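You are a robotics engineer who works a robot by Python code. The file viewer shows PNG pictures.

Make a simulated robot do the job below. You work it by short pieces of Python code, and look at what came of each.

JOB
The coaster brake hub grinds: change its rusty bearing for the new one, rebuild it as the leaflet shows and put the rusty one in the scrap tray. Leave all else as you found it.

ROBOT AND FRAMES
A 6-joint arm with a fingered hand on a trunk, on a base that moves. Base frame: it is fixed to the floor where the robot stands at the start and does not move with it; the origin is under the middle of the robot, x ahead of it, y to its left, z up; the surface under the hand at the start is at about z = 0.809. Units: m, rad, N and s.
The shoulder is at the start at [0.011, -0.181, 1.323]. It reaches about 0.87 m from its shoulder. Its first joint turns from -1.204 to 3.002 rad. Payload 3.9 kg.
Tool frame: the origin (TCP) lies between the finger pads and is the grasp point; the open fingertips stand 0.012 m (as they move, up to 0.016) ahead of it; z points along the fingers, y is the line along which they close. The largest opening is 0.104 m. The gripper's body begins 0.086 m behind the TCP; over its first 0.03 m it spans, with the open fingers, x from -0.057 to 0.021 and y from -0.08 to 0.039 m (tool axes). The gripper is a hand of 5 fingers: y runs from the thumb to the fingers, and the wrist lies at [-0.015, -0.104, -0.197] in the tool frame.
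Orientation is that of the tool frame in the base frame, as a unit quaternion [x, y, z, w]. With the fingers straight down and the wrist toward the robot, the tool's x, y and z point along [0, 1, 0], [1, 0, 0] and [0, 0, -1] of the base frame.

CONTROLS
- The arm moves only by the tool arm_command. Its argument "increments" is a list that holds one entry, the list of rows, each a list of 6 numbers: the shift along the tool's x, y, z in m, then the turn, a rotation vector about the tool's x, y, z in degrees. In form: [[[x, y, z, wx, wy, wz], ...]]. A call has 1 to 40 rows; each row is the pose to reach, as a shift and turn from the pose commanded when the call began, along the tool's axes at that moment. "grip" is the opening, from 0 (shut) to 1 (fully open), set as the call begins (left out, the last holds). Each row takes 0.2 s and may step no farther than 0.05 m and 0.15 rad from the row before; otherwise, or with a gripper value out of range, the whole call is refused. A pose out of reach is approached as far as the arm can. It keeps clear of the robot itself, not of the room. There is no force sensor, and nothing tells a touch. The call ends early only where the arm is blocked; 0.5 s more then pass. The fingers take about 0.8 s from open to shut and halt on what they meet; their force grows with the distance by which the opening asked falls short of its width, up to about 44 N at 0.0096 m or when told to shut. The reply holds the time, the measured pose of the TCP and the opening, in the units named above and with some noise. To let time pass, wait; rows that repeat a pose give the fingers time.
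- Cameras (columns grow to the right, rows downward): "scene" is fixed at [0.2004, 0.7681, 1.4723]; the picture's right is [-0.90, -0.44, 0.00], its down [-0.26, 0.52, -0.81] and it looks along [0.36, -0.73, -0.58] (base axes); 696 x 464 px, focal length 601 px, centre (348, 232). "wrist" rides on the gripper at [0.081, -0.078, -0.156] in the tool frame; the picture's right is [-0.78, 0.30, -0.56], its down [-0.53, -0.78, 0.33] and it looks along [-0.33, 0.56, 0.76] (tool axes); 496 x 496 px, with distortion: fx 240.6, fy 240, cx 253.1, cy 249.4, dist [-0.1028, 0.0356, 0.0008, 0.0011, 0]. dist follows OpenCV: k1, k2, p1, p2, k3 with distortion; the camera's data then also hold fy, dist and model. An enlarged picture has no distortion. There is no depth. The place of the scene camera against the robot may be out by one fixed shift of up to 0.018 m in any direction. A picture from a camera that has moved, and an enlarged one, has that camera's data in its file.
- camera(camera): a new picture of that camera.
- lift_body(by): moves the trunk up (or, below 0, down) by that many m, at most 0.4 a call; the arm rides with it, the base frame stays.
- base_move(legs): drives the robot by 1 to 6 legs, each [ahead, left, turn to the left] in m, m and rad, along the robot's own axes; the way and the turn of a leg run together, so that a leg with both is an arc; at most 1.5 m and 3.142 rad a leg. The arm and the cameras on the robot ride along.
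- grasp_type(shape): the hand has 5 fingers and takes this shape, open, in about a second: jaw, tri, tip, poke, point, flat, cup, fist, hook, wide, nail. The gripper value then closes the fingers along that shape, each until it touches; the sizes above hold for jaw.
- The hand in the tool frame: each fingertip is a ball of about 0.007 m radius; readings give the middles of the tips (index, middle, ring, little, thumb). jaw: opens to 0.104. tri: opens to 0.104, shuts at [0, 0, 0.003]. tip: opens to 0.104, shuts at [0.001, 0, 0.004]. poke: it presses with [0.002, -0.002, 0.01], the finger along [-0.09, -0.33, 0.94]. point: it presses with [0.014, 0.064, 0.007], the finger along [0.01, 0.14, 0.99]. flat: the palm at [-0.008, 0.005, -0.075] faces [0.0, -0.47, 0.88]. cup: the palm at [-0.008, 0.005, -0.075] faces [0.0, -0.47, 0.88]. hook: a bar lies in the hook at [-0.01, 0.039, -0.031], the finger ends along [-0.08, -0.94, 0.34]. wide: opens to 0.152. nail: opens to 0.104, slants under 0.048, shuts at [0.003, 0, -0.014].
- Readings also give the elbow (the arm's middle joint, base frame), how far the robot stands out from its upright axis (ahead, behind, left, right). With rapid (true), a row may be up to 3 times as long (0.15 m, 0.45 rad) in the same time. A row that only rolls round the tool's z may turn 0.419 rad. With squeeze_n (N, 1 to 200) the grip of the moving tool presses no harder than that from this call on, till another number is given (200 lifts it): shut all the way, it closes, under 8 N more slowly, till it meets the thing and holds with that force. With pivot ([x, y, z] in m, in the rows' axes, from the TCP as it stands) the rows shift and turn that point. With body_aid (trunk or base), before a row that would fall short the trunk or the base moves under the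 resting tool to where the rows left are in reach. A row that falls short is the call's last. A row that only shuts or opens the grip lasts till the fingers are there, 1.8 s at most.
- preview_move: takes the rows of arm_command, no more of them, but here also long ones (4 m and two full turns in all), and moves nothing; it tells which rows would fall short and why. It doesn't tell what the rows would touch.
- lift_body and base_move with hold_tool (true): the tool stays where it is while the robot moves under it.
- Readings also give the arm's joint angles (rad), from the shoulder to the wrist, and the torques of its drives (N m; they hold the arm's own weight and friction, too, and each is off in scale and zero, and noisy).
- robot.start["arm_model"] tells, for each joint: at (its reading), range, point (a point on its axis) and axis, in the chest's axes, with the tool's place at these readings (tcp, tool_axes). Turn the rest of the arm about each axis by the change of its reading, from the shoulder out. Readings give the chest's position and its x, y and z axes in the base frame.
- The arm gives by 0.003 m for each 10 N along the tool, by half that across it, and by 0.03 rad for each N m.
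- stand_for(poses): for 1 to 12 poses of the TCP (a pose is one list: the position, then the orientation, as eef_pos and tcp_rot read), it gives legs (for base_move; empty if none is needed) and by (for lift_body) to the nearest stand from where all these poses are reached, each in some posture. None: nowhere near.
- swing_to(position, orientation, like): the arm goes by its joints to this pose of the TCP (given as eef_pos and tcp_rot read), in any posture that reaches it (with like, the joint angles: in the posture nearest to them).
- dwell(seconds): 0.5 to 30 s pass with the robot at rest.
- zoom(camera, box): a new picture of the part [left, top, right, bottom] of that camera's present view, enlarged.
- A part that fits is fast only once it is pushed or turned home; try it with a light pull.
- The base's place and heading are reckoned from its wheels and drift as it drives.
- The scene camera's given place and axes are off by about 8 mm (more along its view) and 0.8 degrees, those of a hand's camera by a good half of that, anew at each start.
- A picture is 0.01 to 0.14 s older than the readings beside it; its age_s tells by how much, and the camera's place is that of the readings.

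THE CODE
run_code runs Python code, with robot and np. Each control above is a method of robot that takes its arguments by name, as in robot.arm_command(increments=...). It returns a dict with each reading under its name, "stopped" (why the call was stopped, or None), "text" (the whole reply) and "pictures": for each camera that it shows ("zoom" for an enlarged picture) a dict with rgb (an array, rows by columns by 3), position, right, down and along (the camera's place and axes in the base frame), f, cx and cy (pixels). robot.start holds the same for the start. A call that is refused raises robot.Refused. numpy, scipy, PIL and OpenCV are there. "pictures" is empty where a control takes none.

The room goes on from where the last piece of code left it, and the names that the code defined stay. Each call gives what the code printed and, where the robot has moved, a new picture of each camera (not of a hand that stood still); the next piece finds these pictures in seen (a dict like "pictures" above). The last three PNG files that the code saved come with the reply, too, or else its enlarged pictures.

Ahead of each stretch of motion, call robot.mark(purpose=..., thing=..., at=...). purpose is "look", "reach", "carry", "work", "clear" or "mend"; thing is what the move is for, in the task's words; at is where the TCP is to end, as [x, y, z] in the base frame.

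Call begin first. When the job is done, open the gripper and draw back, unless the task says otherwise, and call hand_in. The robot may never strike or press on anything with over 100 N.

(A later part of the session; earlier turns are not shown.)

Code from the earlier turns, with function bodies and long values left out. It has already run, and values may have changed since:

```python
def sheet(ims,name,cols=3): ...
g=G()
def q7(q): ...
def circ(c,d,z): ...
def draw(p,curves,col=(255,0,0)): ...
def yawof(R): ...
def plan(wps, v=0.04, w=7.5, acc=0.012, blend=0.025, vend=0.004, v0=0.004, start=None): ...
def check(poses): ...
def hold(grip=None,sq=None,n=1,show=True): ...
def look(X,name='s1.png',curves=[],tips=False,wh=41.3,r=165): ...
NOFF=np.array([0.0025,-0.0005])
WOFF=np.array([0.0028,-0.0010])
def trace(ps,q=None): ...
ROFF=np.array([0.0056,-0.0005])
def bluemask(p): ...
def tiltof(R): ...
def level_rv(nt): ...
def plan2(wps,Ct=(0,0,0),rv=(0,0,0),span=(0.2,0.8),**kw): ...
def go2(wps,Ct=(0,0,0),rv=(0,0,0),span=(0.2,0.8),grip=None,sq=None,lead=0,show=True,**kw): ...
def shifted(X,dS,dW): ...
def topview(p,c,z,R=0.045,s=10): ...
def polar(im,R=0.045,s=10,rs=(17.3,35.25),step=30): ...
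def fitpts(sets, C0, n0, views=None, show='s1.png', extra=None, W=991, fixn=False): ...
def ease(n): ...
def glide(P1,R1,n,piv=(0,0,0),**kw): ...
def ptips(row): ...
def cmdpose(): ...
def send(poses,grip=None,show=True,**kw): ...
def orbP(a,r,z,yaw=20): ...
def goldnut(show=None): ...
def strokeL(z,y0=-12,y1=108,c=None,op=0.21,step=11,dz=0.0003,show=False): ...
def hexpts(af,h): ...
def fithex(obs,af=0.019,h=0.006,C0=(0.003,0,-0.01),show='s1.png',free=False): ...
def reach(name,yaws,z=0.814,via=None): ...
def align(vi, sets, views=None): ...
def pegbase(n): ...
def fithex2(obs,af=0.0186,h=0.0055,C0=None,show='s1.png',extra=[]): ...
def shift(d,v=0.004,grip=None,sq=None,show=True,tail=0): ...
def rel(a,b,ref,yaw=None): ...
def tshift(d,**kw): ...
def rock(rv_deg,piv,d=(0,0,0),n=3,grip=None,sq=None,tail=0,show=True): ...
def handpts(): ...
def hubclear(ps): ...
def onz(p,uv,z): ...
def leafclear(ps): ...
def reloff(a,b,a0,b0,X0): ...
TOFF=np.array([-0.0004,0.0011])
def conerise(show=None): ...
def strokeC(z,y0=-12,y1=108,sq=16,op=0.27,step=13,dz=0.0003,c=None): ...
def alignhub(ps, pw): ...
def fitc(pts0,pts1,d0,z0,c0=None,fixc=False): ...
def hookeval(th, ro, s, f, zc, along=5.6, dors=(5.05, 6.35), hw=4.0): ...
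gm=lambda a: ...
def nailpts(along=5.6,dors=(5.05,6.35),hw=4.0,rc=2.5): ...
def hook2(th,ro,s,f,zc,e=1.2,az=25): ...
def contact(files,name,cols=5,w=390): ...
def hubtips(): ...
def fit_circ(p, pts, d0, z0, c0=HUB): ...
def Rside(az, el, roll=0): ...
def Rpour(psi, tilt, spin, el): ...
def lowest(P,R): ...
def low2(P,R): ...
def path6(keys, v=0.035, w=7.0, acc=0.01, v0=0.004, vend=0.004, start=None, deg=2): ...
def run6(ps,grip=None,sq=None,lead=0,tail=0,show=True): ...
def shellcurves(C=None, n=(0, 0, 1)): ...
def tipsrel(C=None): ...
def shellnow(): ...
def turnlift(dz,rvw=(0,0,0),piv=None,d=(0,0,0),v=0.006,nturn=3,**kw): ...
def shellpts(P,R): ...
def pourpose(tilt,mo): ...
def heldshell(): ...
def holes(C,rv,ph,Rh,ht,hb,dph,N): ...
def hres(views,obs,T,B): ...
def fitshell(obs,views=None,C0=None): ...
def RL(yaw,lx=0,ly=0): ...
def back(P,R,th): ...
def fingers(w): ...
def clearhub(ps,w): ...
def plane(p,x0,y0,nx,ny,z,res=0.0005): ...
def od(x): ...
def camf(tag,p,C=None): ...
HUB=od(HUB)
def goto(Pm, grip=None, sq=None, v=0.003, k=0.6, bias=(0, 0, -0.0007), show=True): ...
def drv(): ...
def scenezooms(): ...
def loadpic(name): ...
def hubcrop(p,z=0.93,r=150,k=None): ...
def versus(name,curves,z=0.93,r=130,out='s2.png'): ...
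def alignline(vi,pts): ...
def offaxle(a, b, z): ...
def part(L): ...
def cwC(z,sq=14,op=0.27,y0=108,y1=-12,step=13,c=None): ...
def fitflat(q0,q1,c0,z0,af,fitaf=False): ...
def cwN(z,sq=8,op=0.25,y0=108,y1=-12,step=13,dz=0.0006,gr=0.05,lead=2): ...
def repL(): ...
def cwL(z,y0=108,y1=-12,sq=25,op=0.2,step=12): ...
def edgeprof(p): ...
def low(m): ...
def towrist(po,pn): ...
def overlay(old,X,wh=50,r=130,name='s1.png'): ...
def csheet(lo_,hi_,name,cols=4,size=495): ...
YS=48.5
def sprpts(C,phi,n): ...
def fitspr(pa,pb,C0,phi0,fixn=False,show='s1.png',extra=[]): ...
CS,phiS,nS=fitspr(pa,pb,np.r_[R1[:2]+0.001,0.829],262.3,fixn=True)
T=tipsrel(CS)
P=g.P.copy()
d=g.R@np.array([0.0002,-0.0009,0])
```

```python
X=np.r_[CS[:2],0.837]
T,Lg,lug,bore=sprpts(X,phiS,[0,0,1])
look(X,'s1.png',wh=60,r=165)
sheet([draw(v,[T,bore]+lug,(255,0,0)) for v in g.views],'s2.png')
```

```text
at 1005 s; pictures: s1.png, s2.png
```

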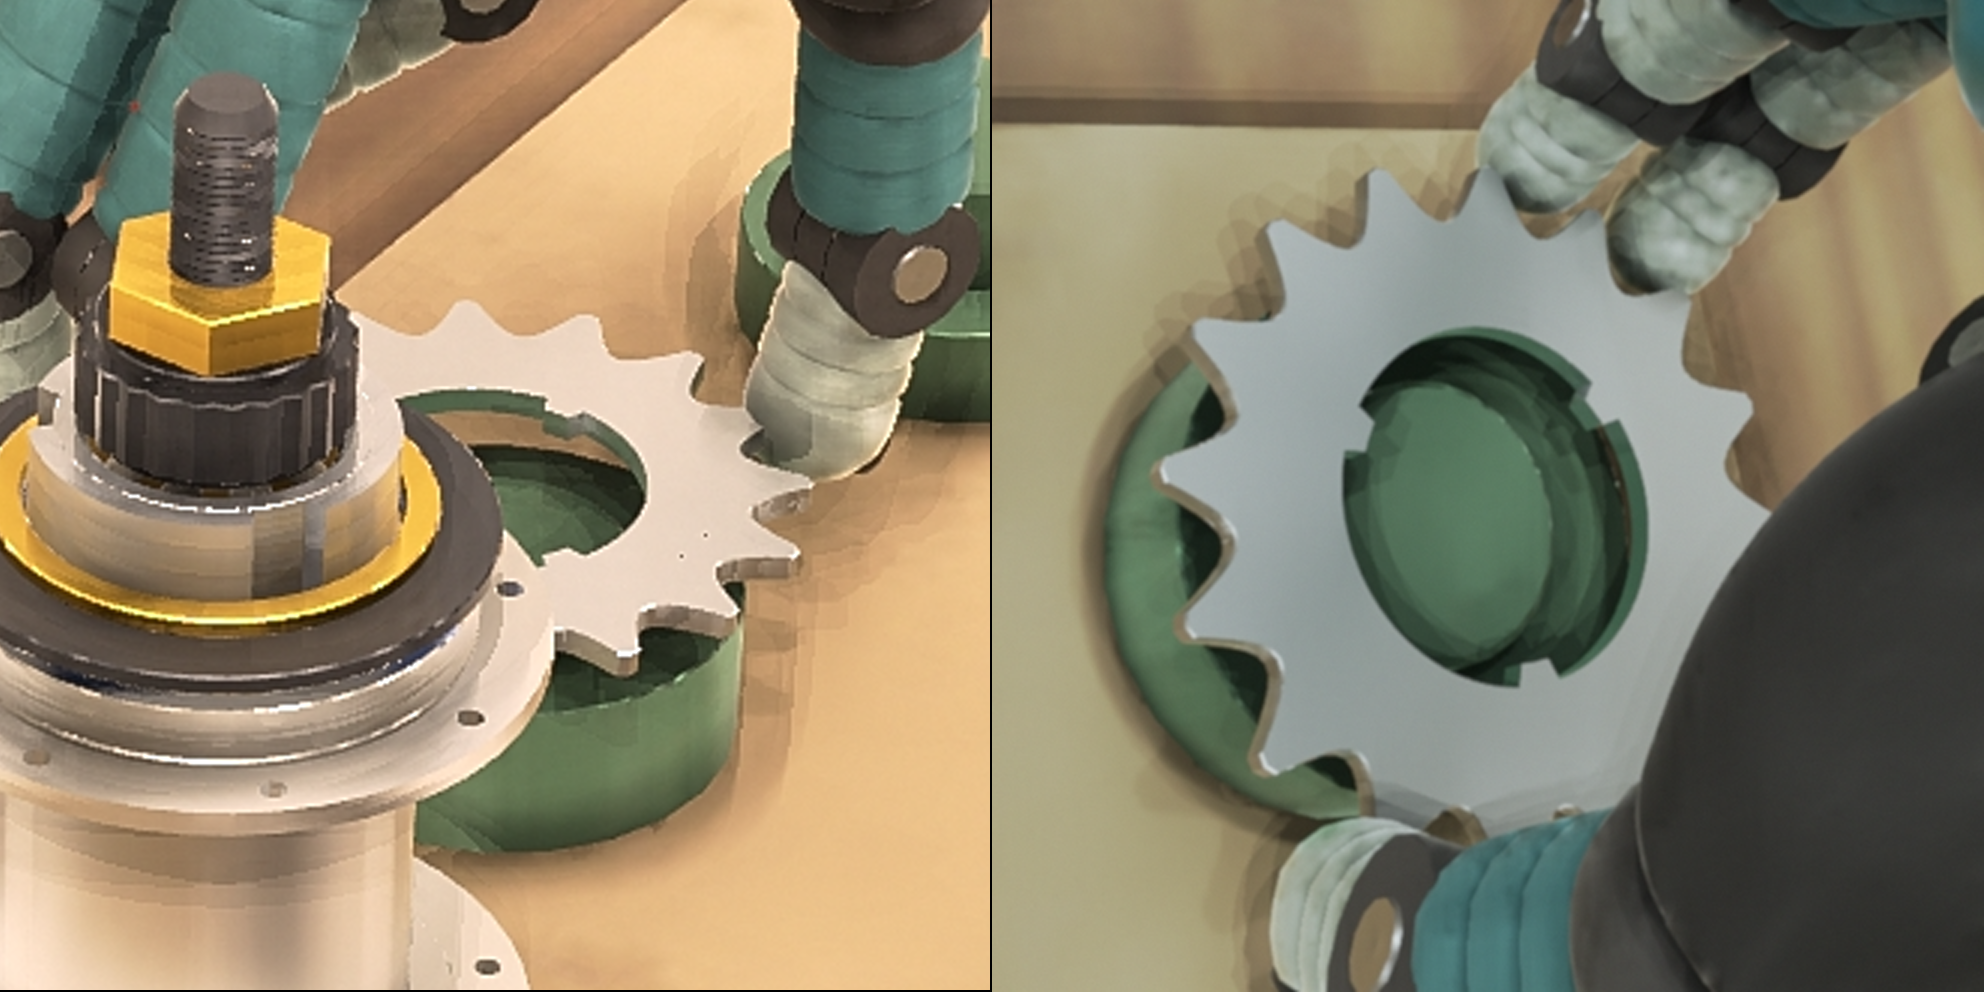

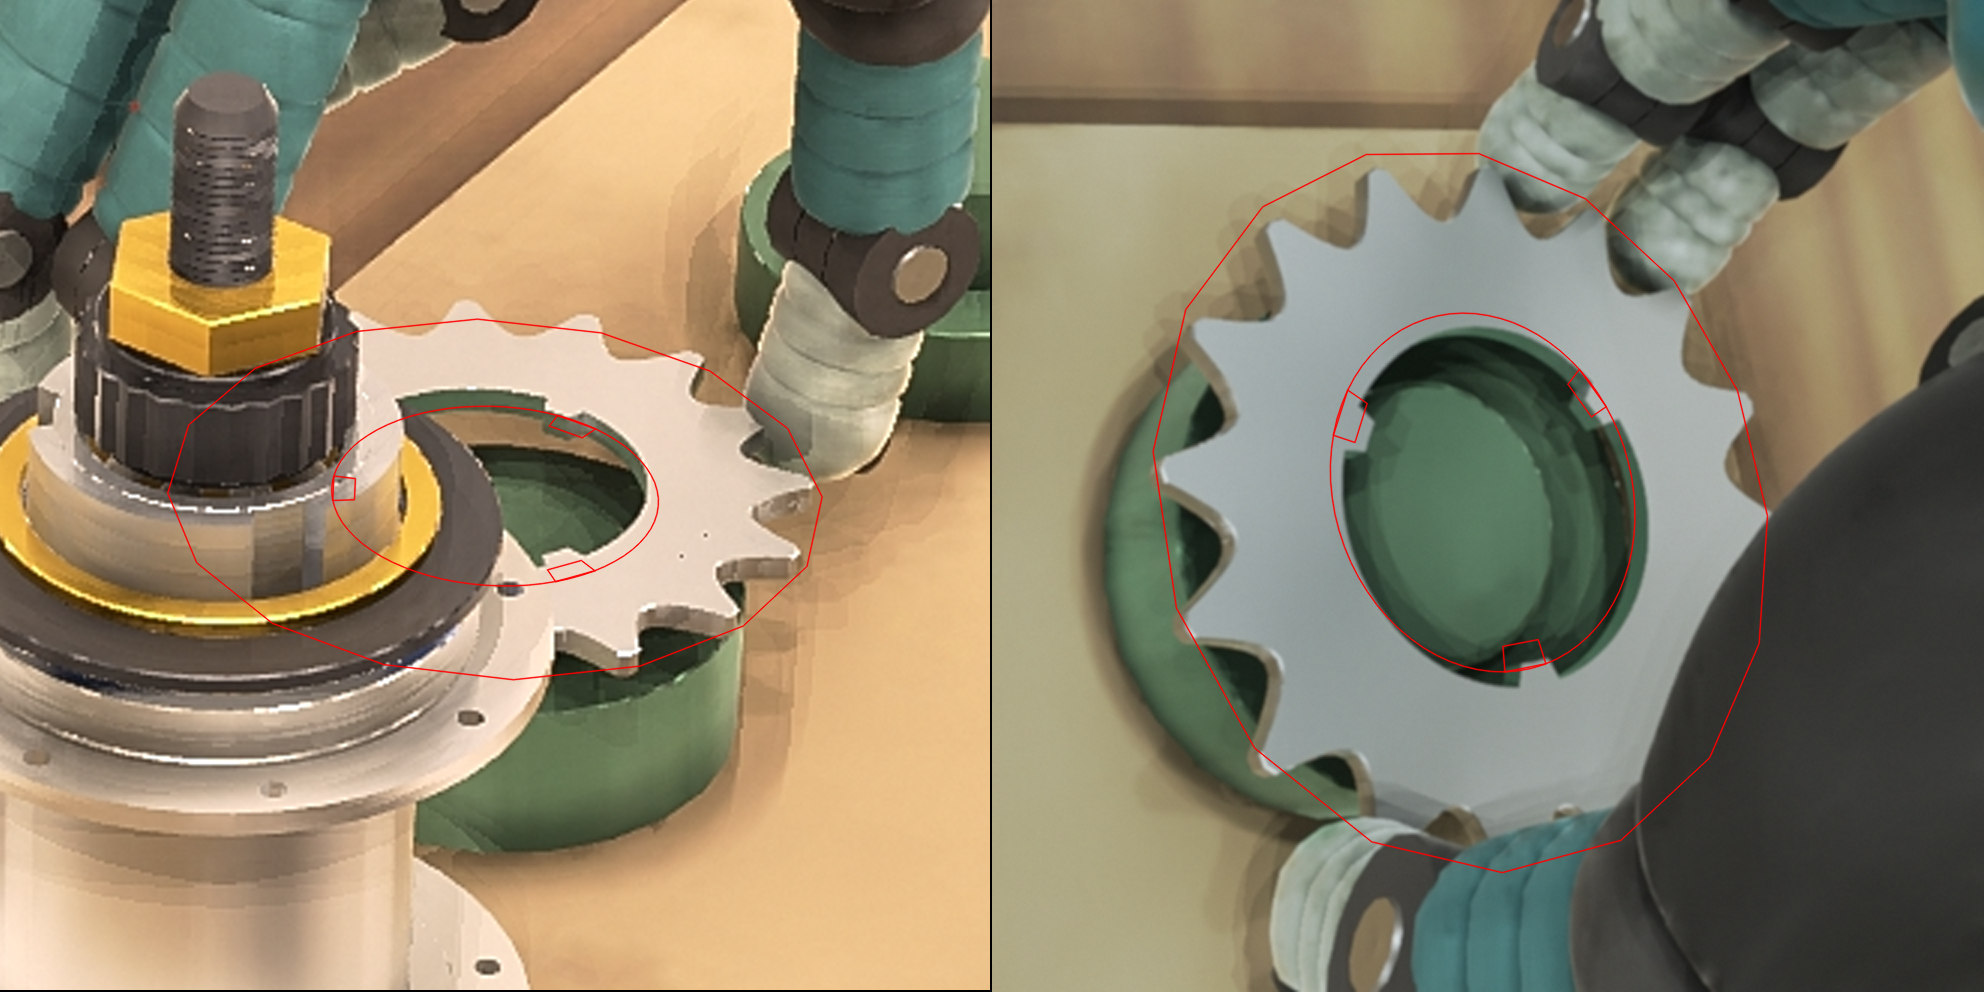

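```python
pa=[(466,300),(590,316),(697,353),(810,482),(798,553),(736,608),(628,653),(546,398),(588,411),(586,553),(542,566)]
pb=[(1378,170),(1490,168),(1274,221),(1197,323),(1165,470),(1187,628),(1265,765),(1752,403),(1365,402),(1349,451),(1591,383),(1617,420),(1520,686),(1560,676)]
C,phi,n=fitspr(pa,pb,X,phiS)
C1,phi1,n1=fitspr(pa,pb,X,phiS,fixn=True,show=None)
print(g.r['fingertips'],g.r['gripper_width'],g.r['joint angles'] if 'joint angles' in g.r else g.r.keys())
```

```text
rms 4.1 C [ 0.5406 -0.1257  0.8371] phi 263.1 n [-0.001  0.017  1.   ] tool [-1.5  0.7  4. ]
rms 4.3 C [ 0.5405 -0.1257  0.8372] phi 263.3 n [0. 0. 1.] tool [-1.5  0.6  4. ]
[[0.0091, 0.0386, 0.0041], [-0.0093, 0.0395, 0.0042], [-0.0249, -0.0055, -0.0646], [-0.037, -0.0061, -0.0693], [-0.0002, -0.0389, 0.0024]] 0.0642 [0.143, 0.634, 0.0, 1.508, 1.054, -1.162, -0.747]
at 1005 s; pictures: s1.png
```

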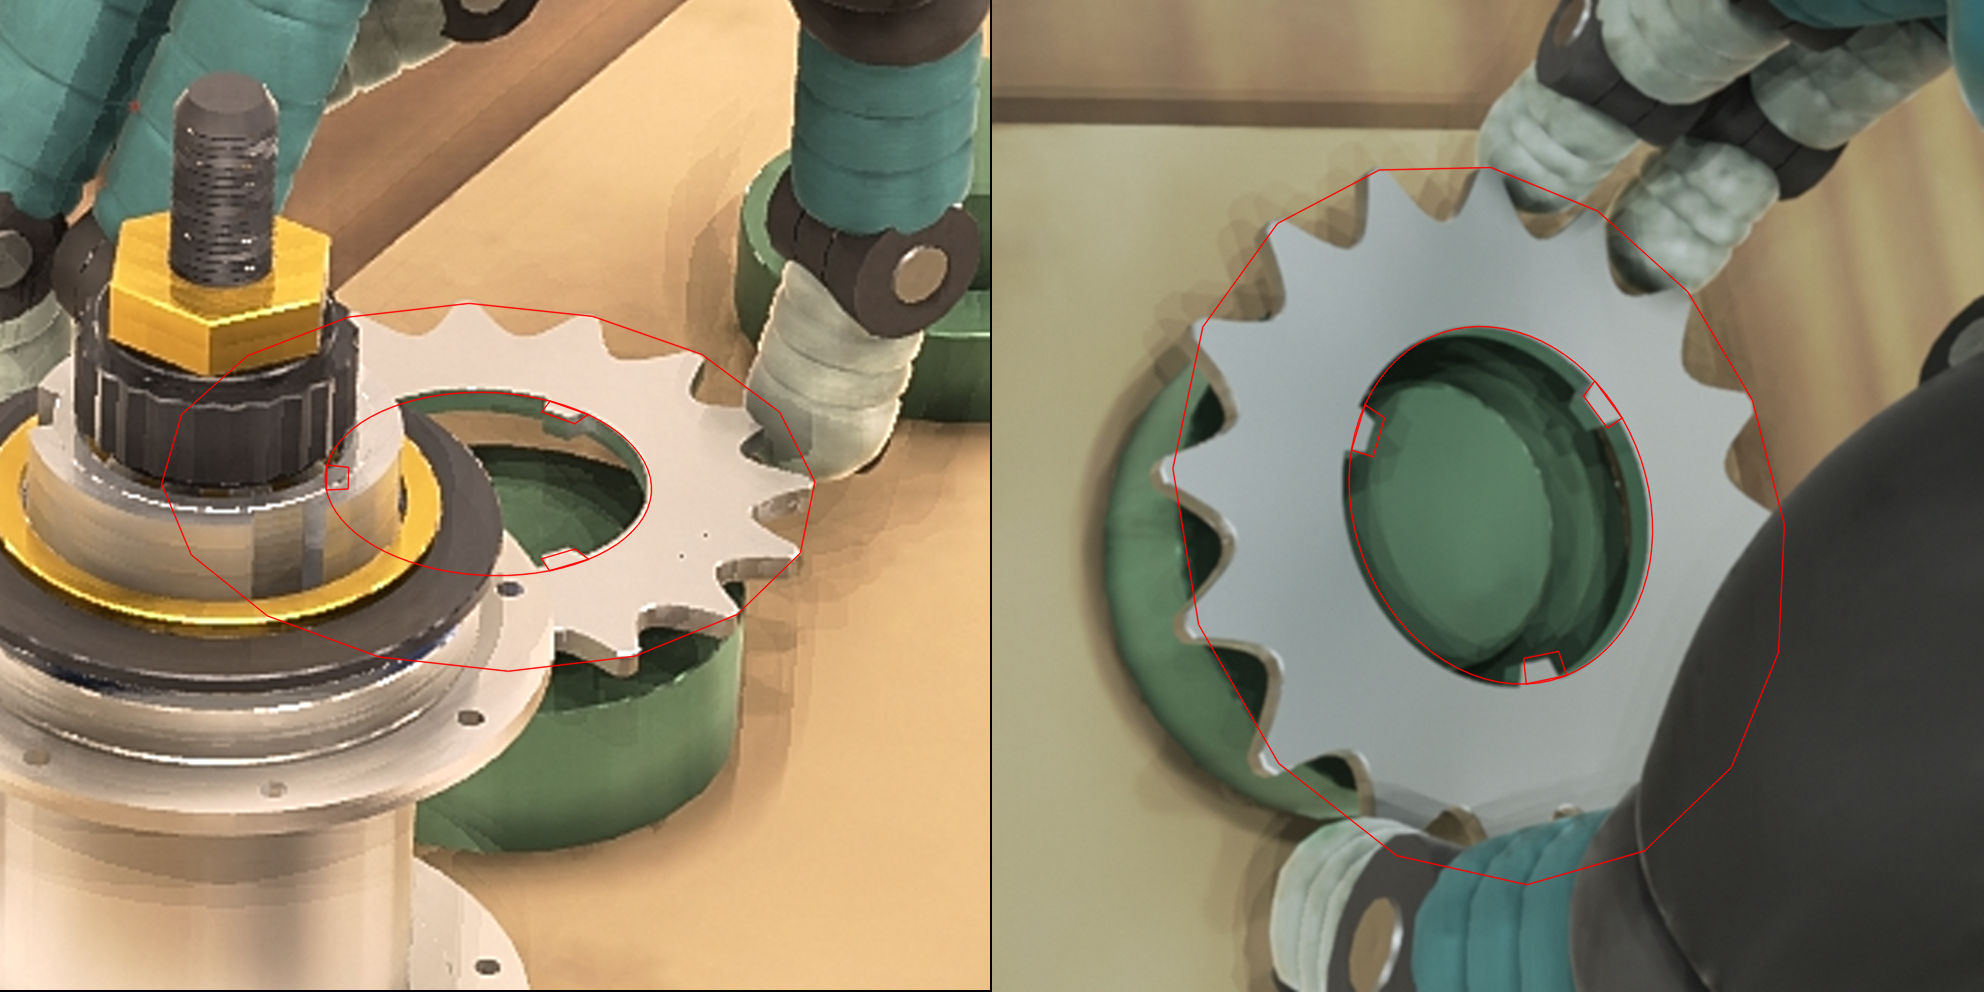

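```python
tgt=np.r_[HUB+[0.002,0.0012],0.9555]
robot.mark(purpose='carry',thing='sprocket 16',at=[round(float(x),4) for x in np.r_[HUB,0.933]])
wps=[(0.540,-0.120,0.90,48,0.02),(0.530,-0.085,0.995,46,0.022),(tgt[0],tgt[1],0.997,44.2,0.022),(tgt[0],tgt[1],tgt[2],44.2,0.010)]
ps=plan(wps,v=0.022,acc=0.004,blend=0.03,vend=0.002,v0=0.002)
print(len(ps),check(ps))
P=np.array([p[0] for p in ps]);print(np.c_[np.linalg.norm(P[:,:2]-HUB,axis=1),P[:,2]].round(3).tolist())
```

```text
20 None
[[0.142, 0.846], [0.141, 0.853], [0.14, 0.864], [0.139, 0.879], [0.136, 0.897], [0.131, 0.916], [0.124, 0.936], [0.117, 0.955], [0.108, 0.975], [0.094, 0.99], [0.074, 0.995], [0.053, 0.996], [0.034, 0.996], [0.018, 0.997], [0.006, 0.993], [0.002, 0.986], [0.002, 0.976], [0.002, 0.967], [0.002, 0.959], [0.002, 0.956]]
at 1005 s; pictures: scene, wrist
```

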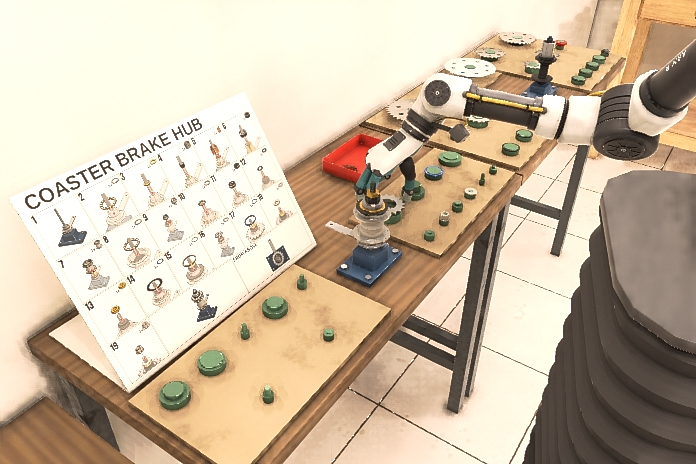

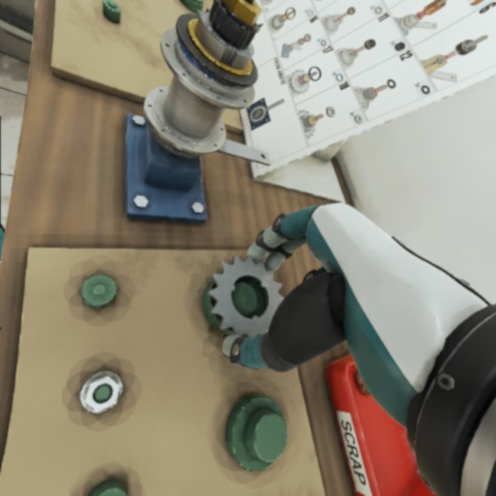

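```python
wps=[(0.540,-0.120,0.90,48,0.018),(0.530,-0.085,0.996,46,0.018),(tgt[0],tgt[1],0.999,44.2,0.018),(tgt[0],tgt[1],tgt[2],44.2,0.008)]
ps=plan(wps,v=0.018,acc=0.003,blend=0.028,vend=0.002,v0=0.002)
run6(ps)
X=np.r_[HUB,0.951]
look(X,'s1.png',wh=60,r=165)
print(g.r['fingertips'],g.r['gripper_width'])
```

```text
t 1009.8  pos [0.5113 0.0149 0.9561] yaw 44.5 err [-2.3 -1.1  0.6] [0.18 0.11 0.26] w 0.0641 tq [7.15, 7.88, 7.38, -0.33, 0.93, -0.06] tips [[9.1, 38.6, 4.1], [-9.3, 39.5, 4.2], [0.3, -38.8, 2.3]]
[[0.0091, 0.0386, 0.0041], [-0.0093, 0.0395, 0.0042], [-0.0249, -0.0055, -0.0646], [-0.037, -0.0061, -0.0693], [0.0003, -0.0388, 0.0023]] 0.0641
at 1010 s; pictures: scene, wrist, s1.png
```

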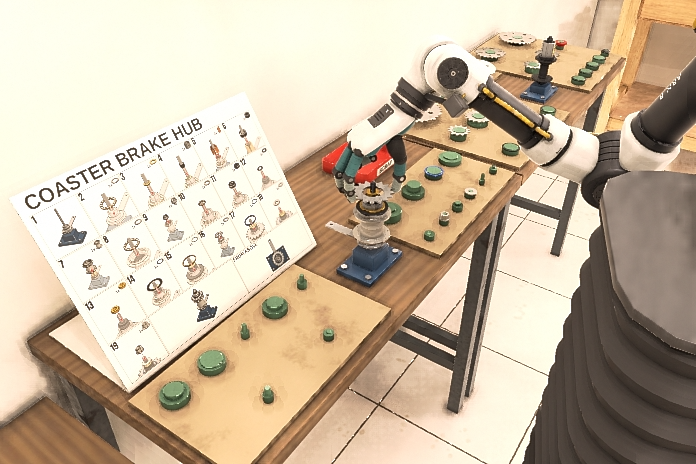

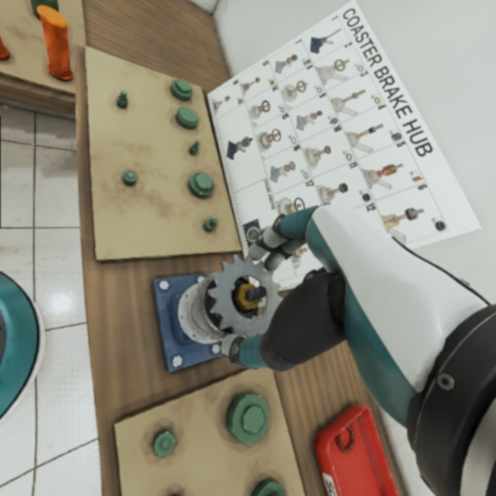

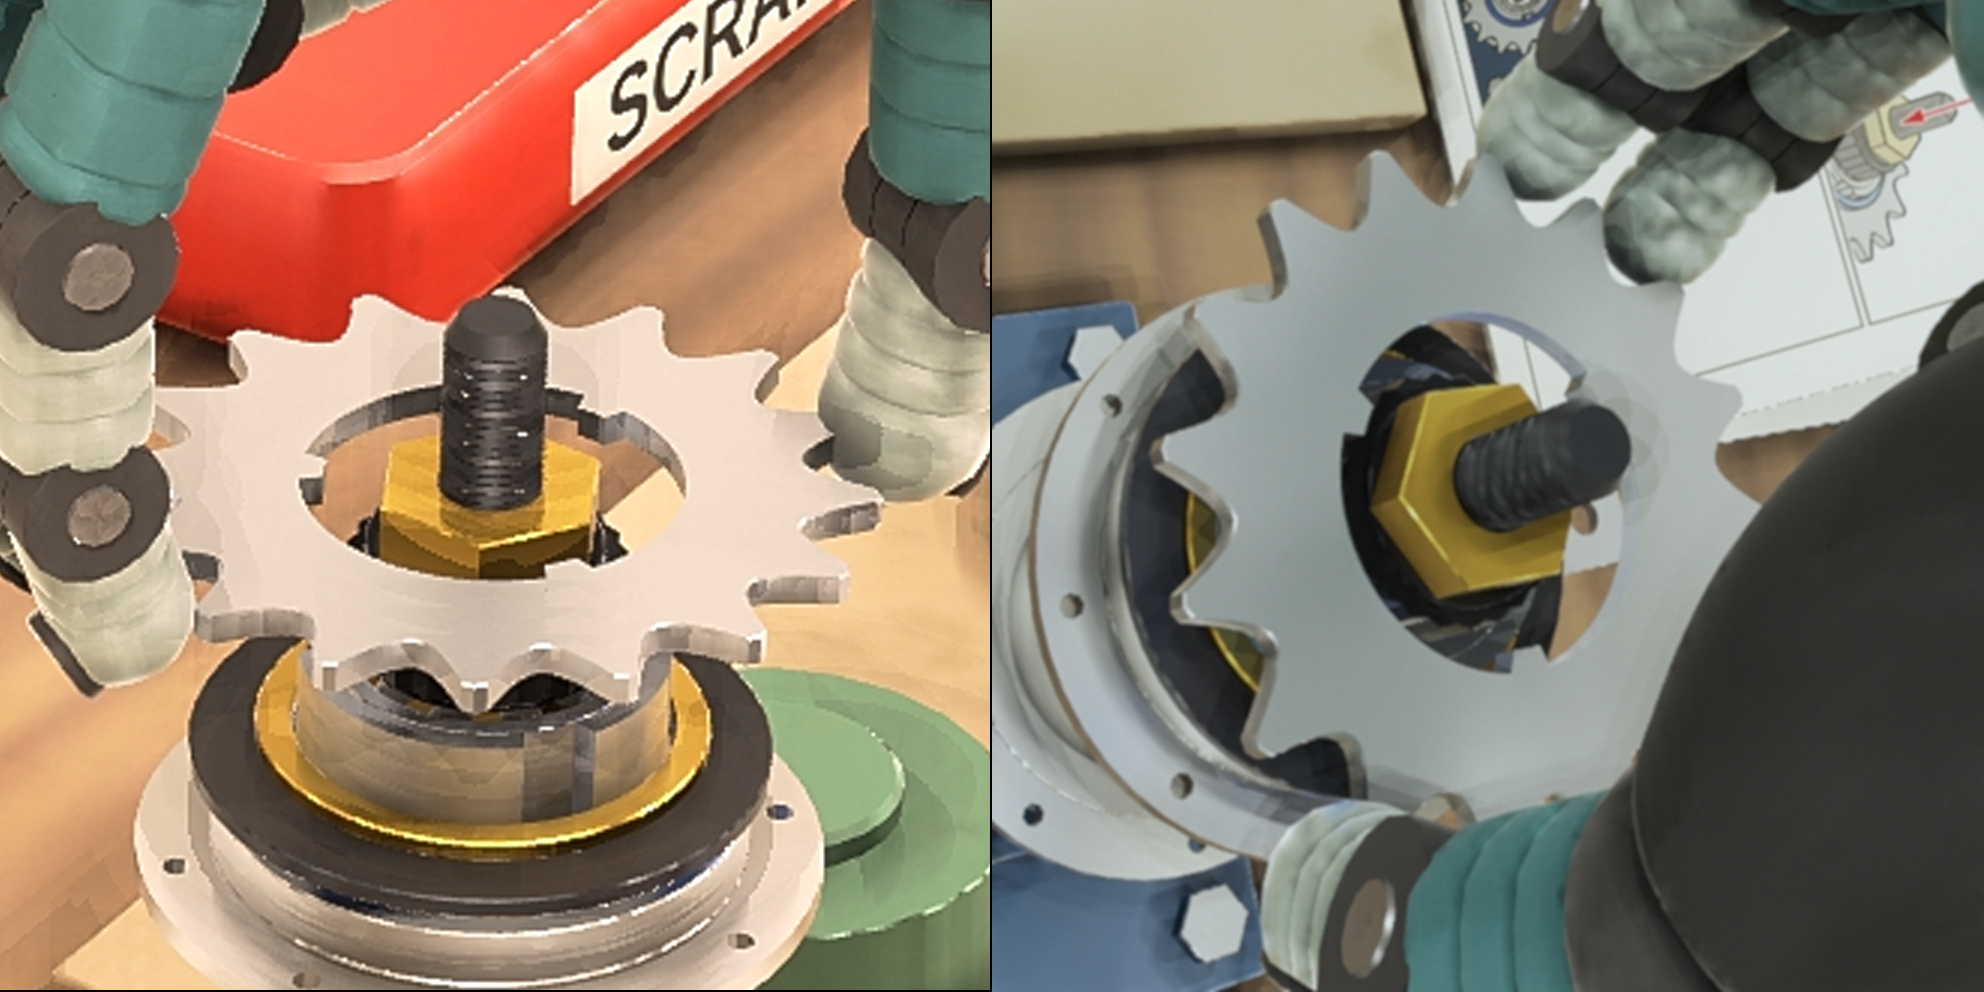

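```python
alignhub((496,319),(1596,444))
pa=[(365,296),(512,287),(654,308),(772,350),(880,497),(846,574),(760,633),(625,675),(474,683),(326,663),(198,613),(234,345),(581,393),(625,410),(546,577),(598,567),(308,455),(301,478)]
pb=[(1376,151),(1275,201),(1194,306),(1163,452),(1183,607),(1260,749),(1739,386),(1675,285),(1592,199),(1360,386),(1344,434),(1511,673),(1551,662),(1581,371)]
C,phi,n=fitspr(pa,pb,np.r_[HUB,0.951],259,extra=[circ(np.r_[HUB,0.970],0.0034)])
print('off',((C[:2]-HUB)*1e3).round(2))
C1,phi1,n1=fitspr(pa,pb,np.r_[HUB,0.951],259,fixn=True,show=None);print('off',((C1[:2]-HUB)*1e3).round(2))
```

```text
shift [-5.7  2.8]
shift [-4.8 -0.7]
Traceback (most recent call last):
  File "code383", line 4, in <module>
    C,phi,n=fitspr(pa,pb,np.r_[HUB,0.951],259,extra=[circ(np.r_[HUB,0.970],0.0034)])
                                                     ~~~~^^^^^^^^^^^^^^^^^^^^^^^^^
TypeError: circ() missing 1 required positional argument: 'z'
at 1010 s; pictures: none, as the robot has not moved
```

```python
C,phi,n=fitspr(pa,pb,np.r_[HUB,0.951],259)
print('off',((C[:2]-HUB)*1e3).round(2))
C1,phi1,n1=fitspr(pa,pb,np.r_[HUB,0.951],259,fixn=True,show=None);print('off',((C1[:2]-HUB)*1e3).round(2))
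```

```text
rms 2.6 C [0.5116 0.0143 0.9527] phi 258.2 n [ 0.02  -0.014  1.   ] tool [-0.6 -0.2  3.4]
off [-0.02 -0.47]
rms 4.3 C [0.5116 0.0143 0.9528] phi 258.2 n [0. 0. 1.] tool [-0.7 -0.2  3.3]
off [ 0.01 -0.47]
at 1010 s; pictures: s1.png
```

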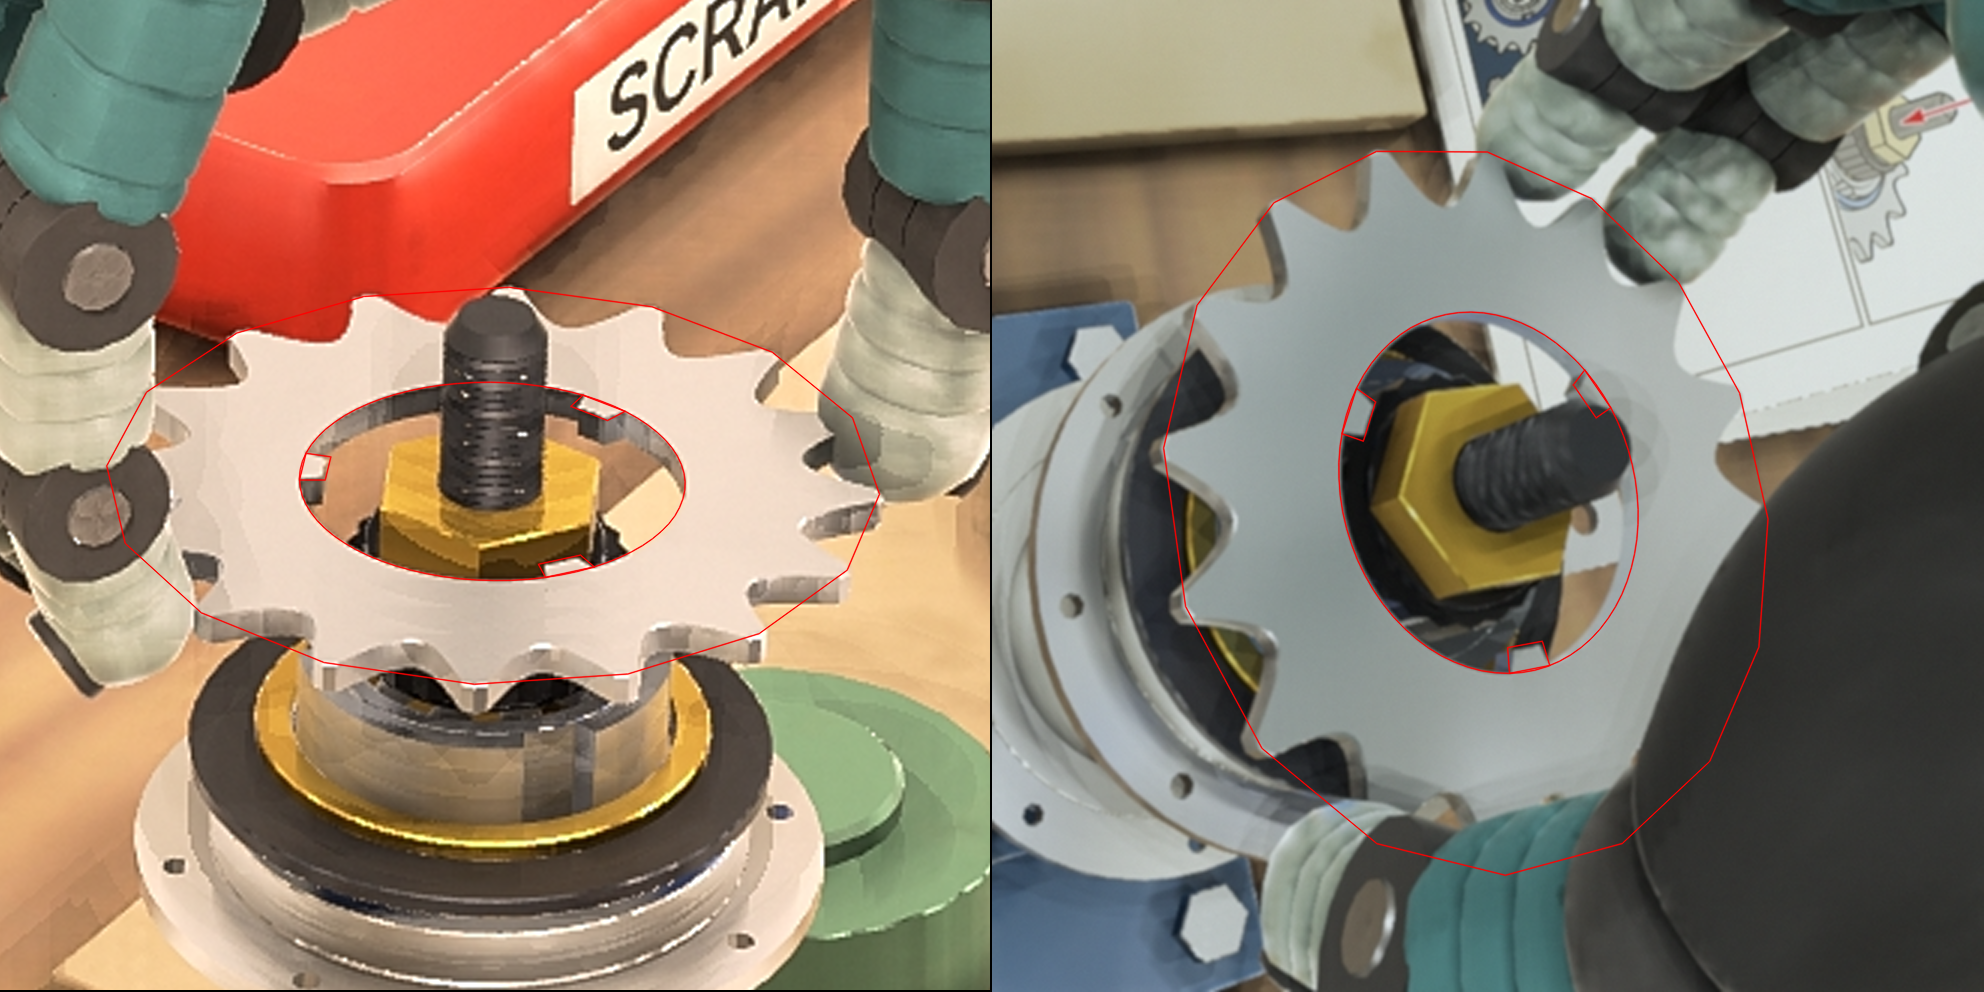

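```python
shift([0,0.0003,-0.0138],v=0.0035)
X=np.r_[HUB,0.945]
look(X,'s1.png',wh=60,r=165)
```

```text
t 1010.9  pos [0.5114 0.0153 0.9414] yaw 44.6 err [-2.2 -1.  -0.3] [0.14 0.14 0.37] w 0.0642 tq [6.85, 6.5, 7.67, -0.44, 1.06, -0.11] tips [[9.1, 38.6, 4.1], [-9.3, 39.5, 4.2], [-0.1, -39.1, 2.6]]
at 1011 s; pictures: scene, wrist, s1.png
```

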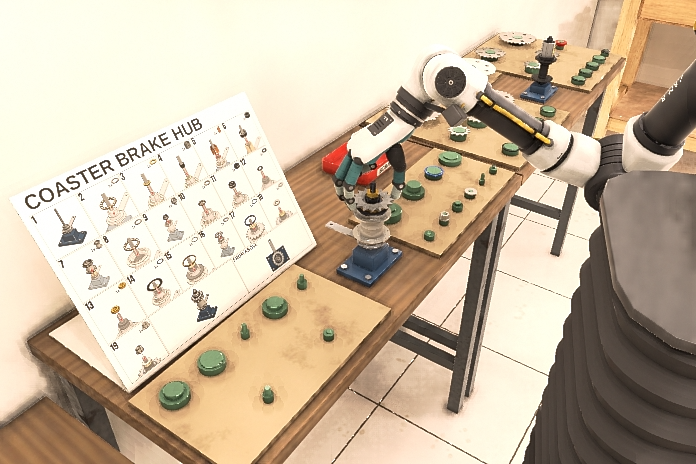

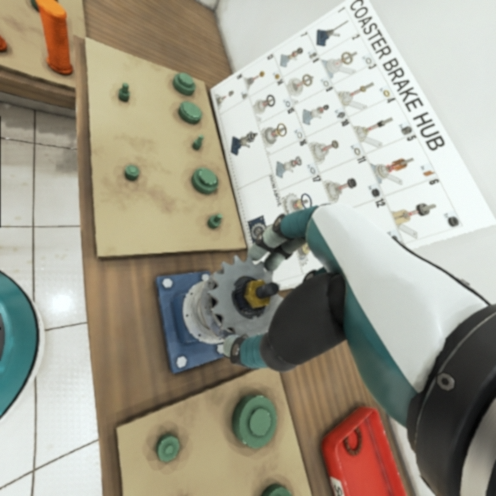

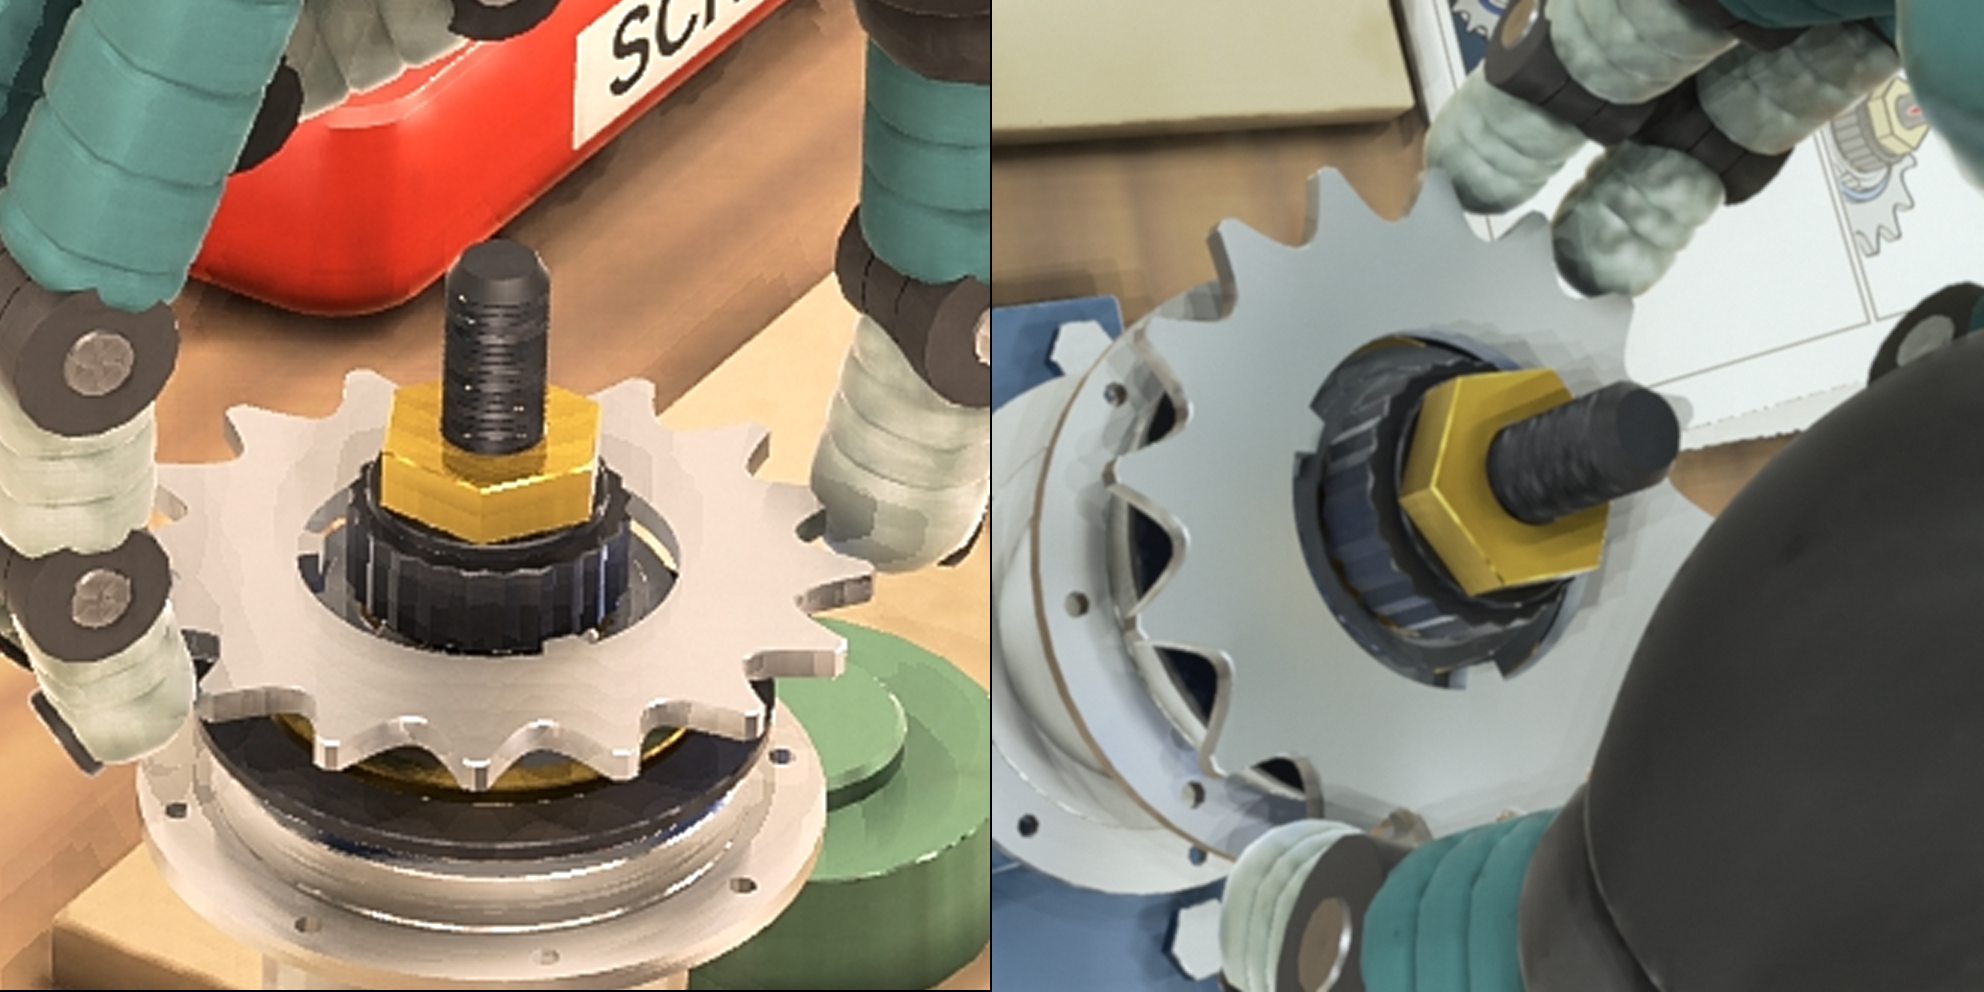

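```python
alignhub((498,261),(1648,421))
pa=[(358,370),(645,378),(764,426),(871,571),(841,650),(757,711),(624,752),(476,762),(327,742),(202,693),(228,408),(543,654),(595,645),(305,533),(298,555)]
pb=[(1326,168),(1225,219),(1147,322),(1119,468),(1138,620),(1217,768),(1439,168),(1542,214),(1627,297),(1311,404),(1295,452),(1465,688),(1505,679)]
C,phi,n=fitspr(pa,pb,np.r_[HUB,0.9385],258.3,extra=[circ(HUB,0.0346,0.934),circ(HUB,0.0068,0.97)])
print('off',((C[:2]-HUB)*1e3).round(2))
C1,phi1,n1=fitspr(pa,pb,np.r_[HUB,0.9385],258.3,fixn=True,show=None);print('off',((C1[:2]-HUB)*1e3).round(2))
```

```text
shift [-5.8  0.5]
shift [-3.  -5.4]
rms 2.0 C [0.5118 0.014  0.9379] phi 258.7 n [ 0.02  -0.011  1.   ] tool [-1.2 -0.6  3.5]
off [ 0.19 -0.75]
rms 3.4 C [0.5118 0.014  0.9381] phi 258.7 n [0. 0. 1.] tool [-1.2 -0.6  3.3]
off [ 0.22 -0.74]
at 1011 s; pictures: s1.png
```

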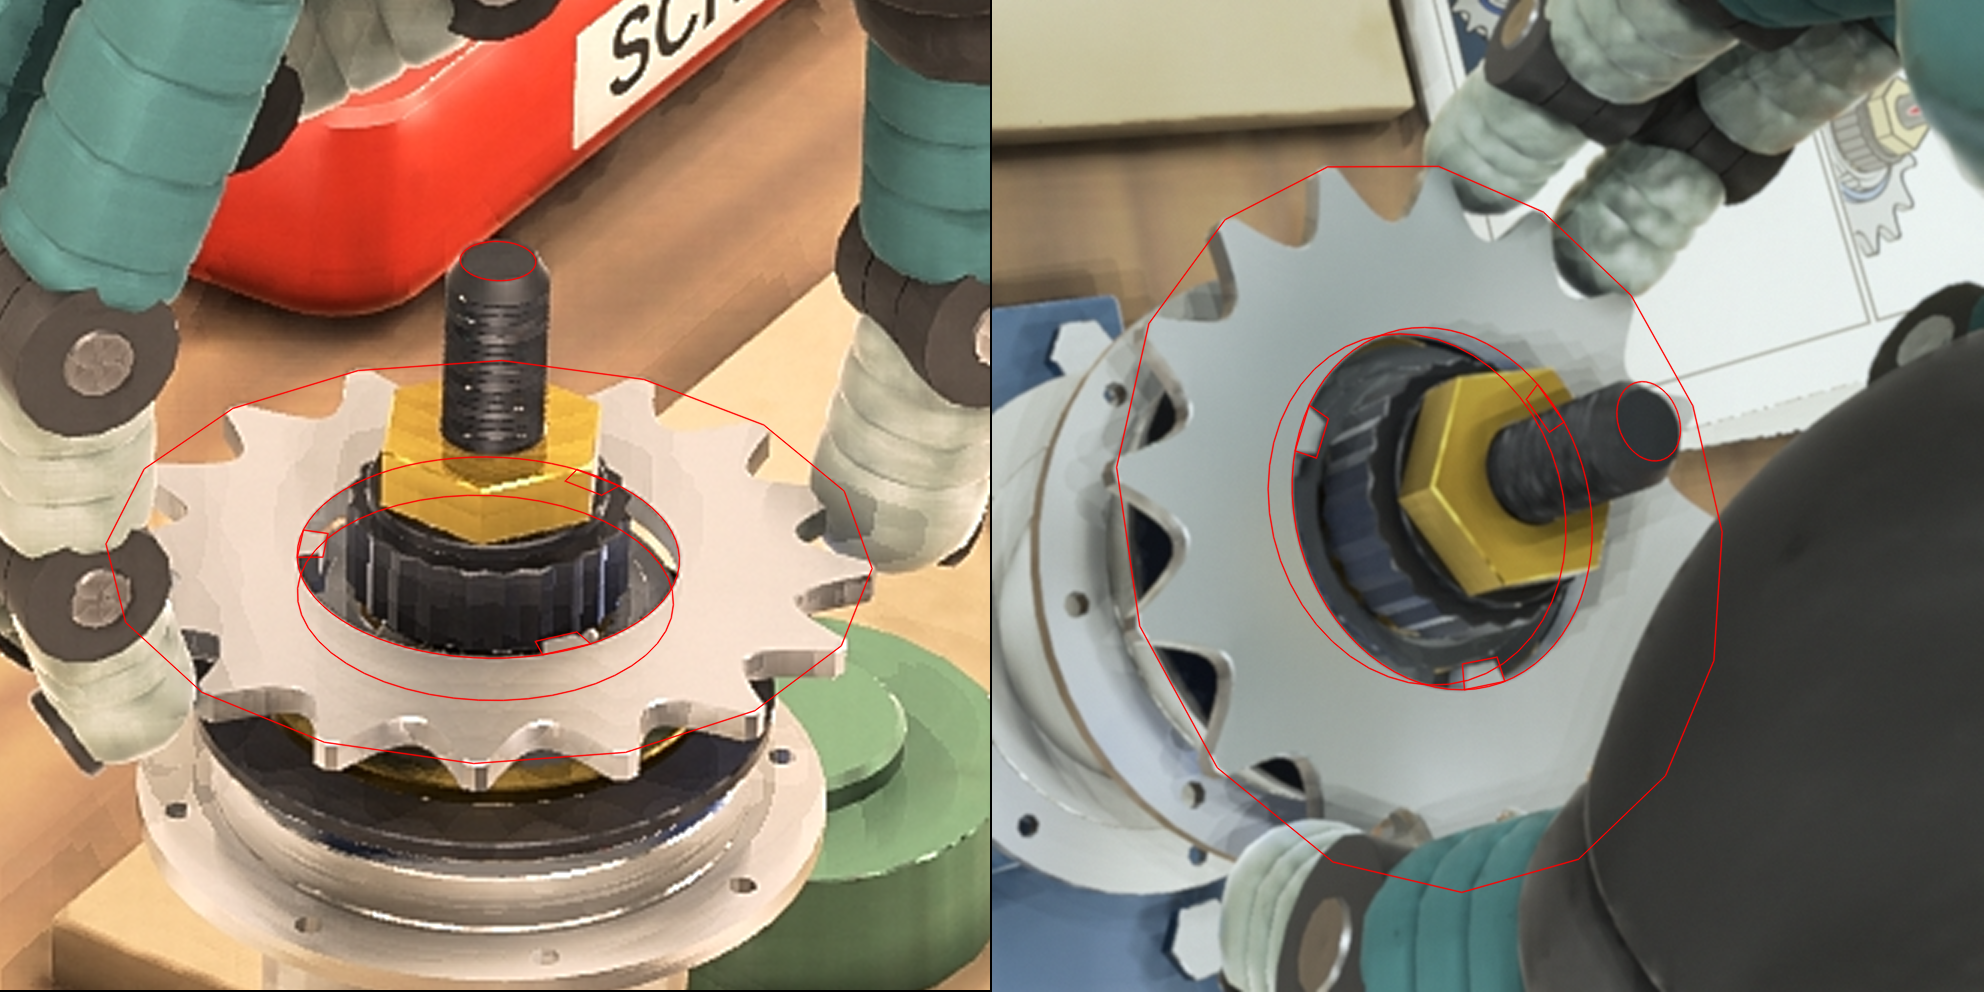

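```python
shift([-0.0002,0.0007,-0.0003],v=0.0004)
look(X,'s1.png',wh=60,r=165)
sheet([draw(v,[circ(HUB,0.0538,0.9237),circ(HUB,0.064,0.9128),circ(HUB,0.0068,0.97),circ(HUB,0.026,0.9445)],(255,0,0)) for v in g.views],'s2.png')
```

```text
t 1011.4  pos [0.5113 0.0153 0.9417] yaw 44.6 err [-2.1 -1.7  0.3] [0.16 0.11 0.36] w 0.0642 tq [6.91, 7.61, 6.91, -0.32, 0.85, -0.1] tips [[9.1, 38.6, 4.1], [-9.3, 39.5, 4.2], [-0.1, -39.1, 2.6]]
at 1011 s; pictures: scene, wrist, s1.png, s2.png
```

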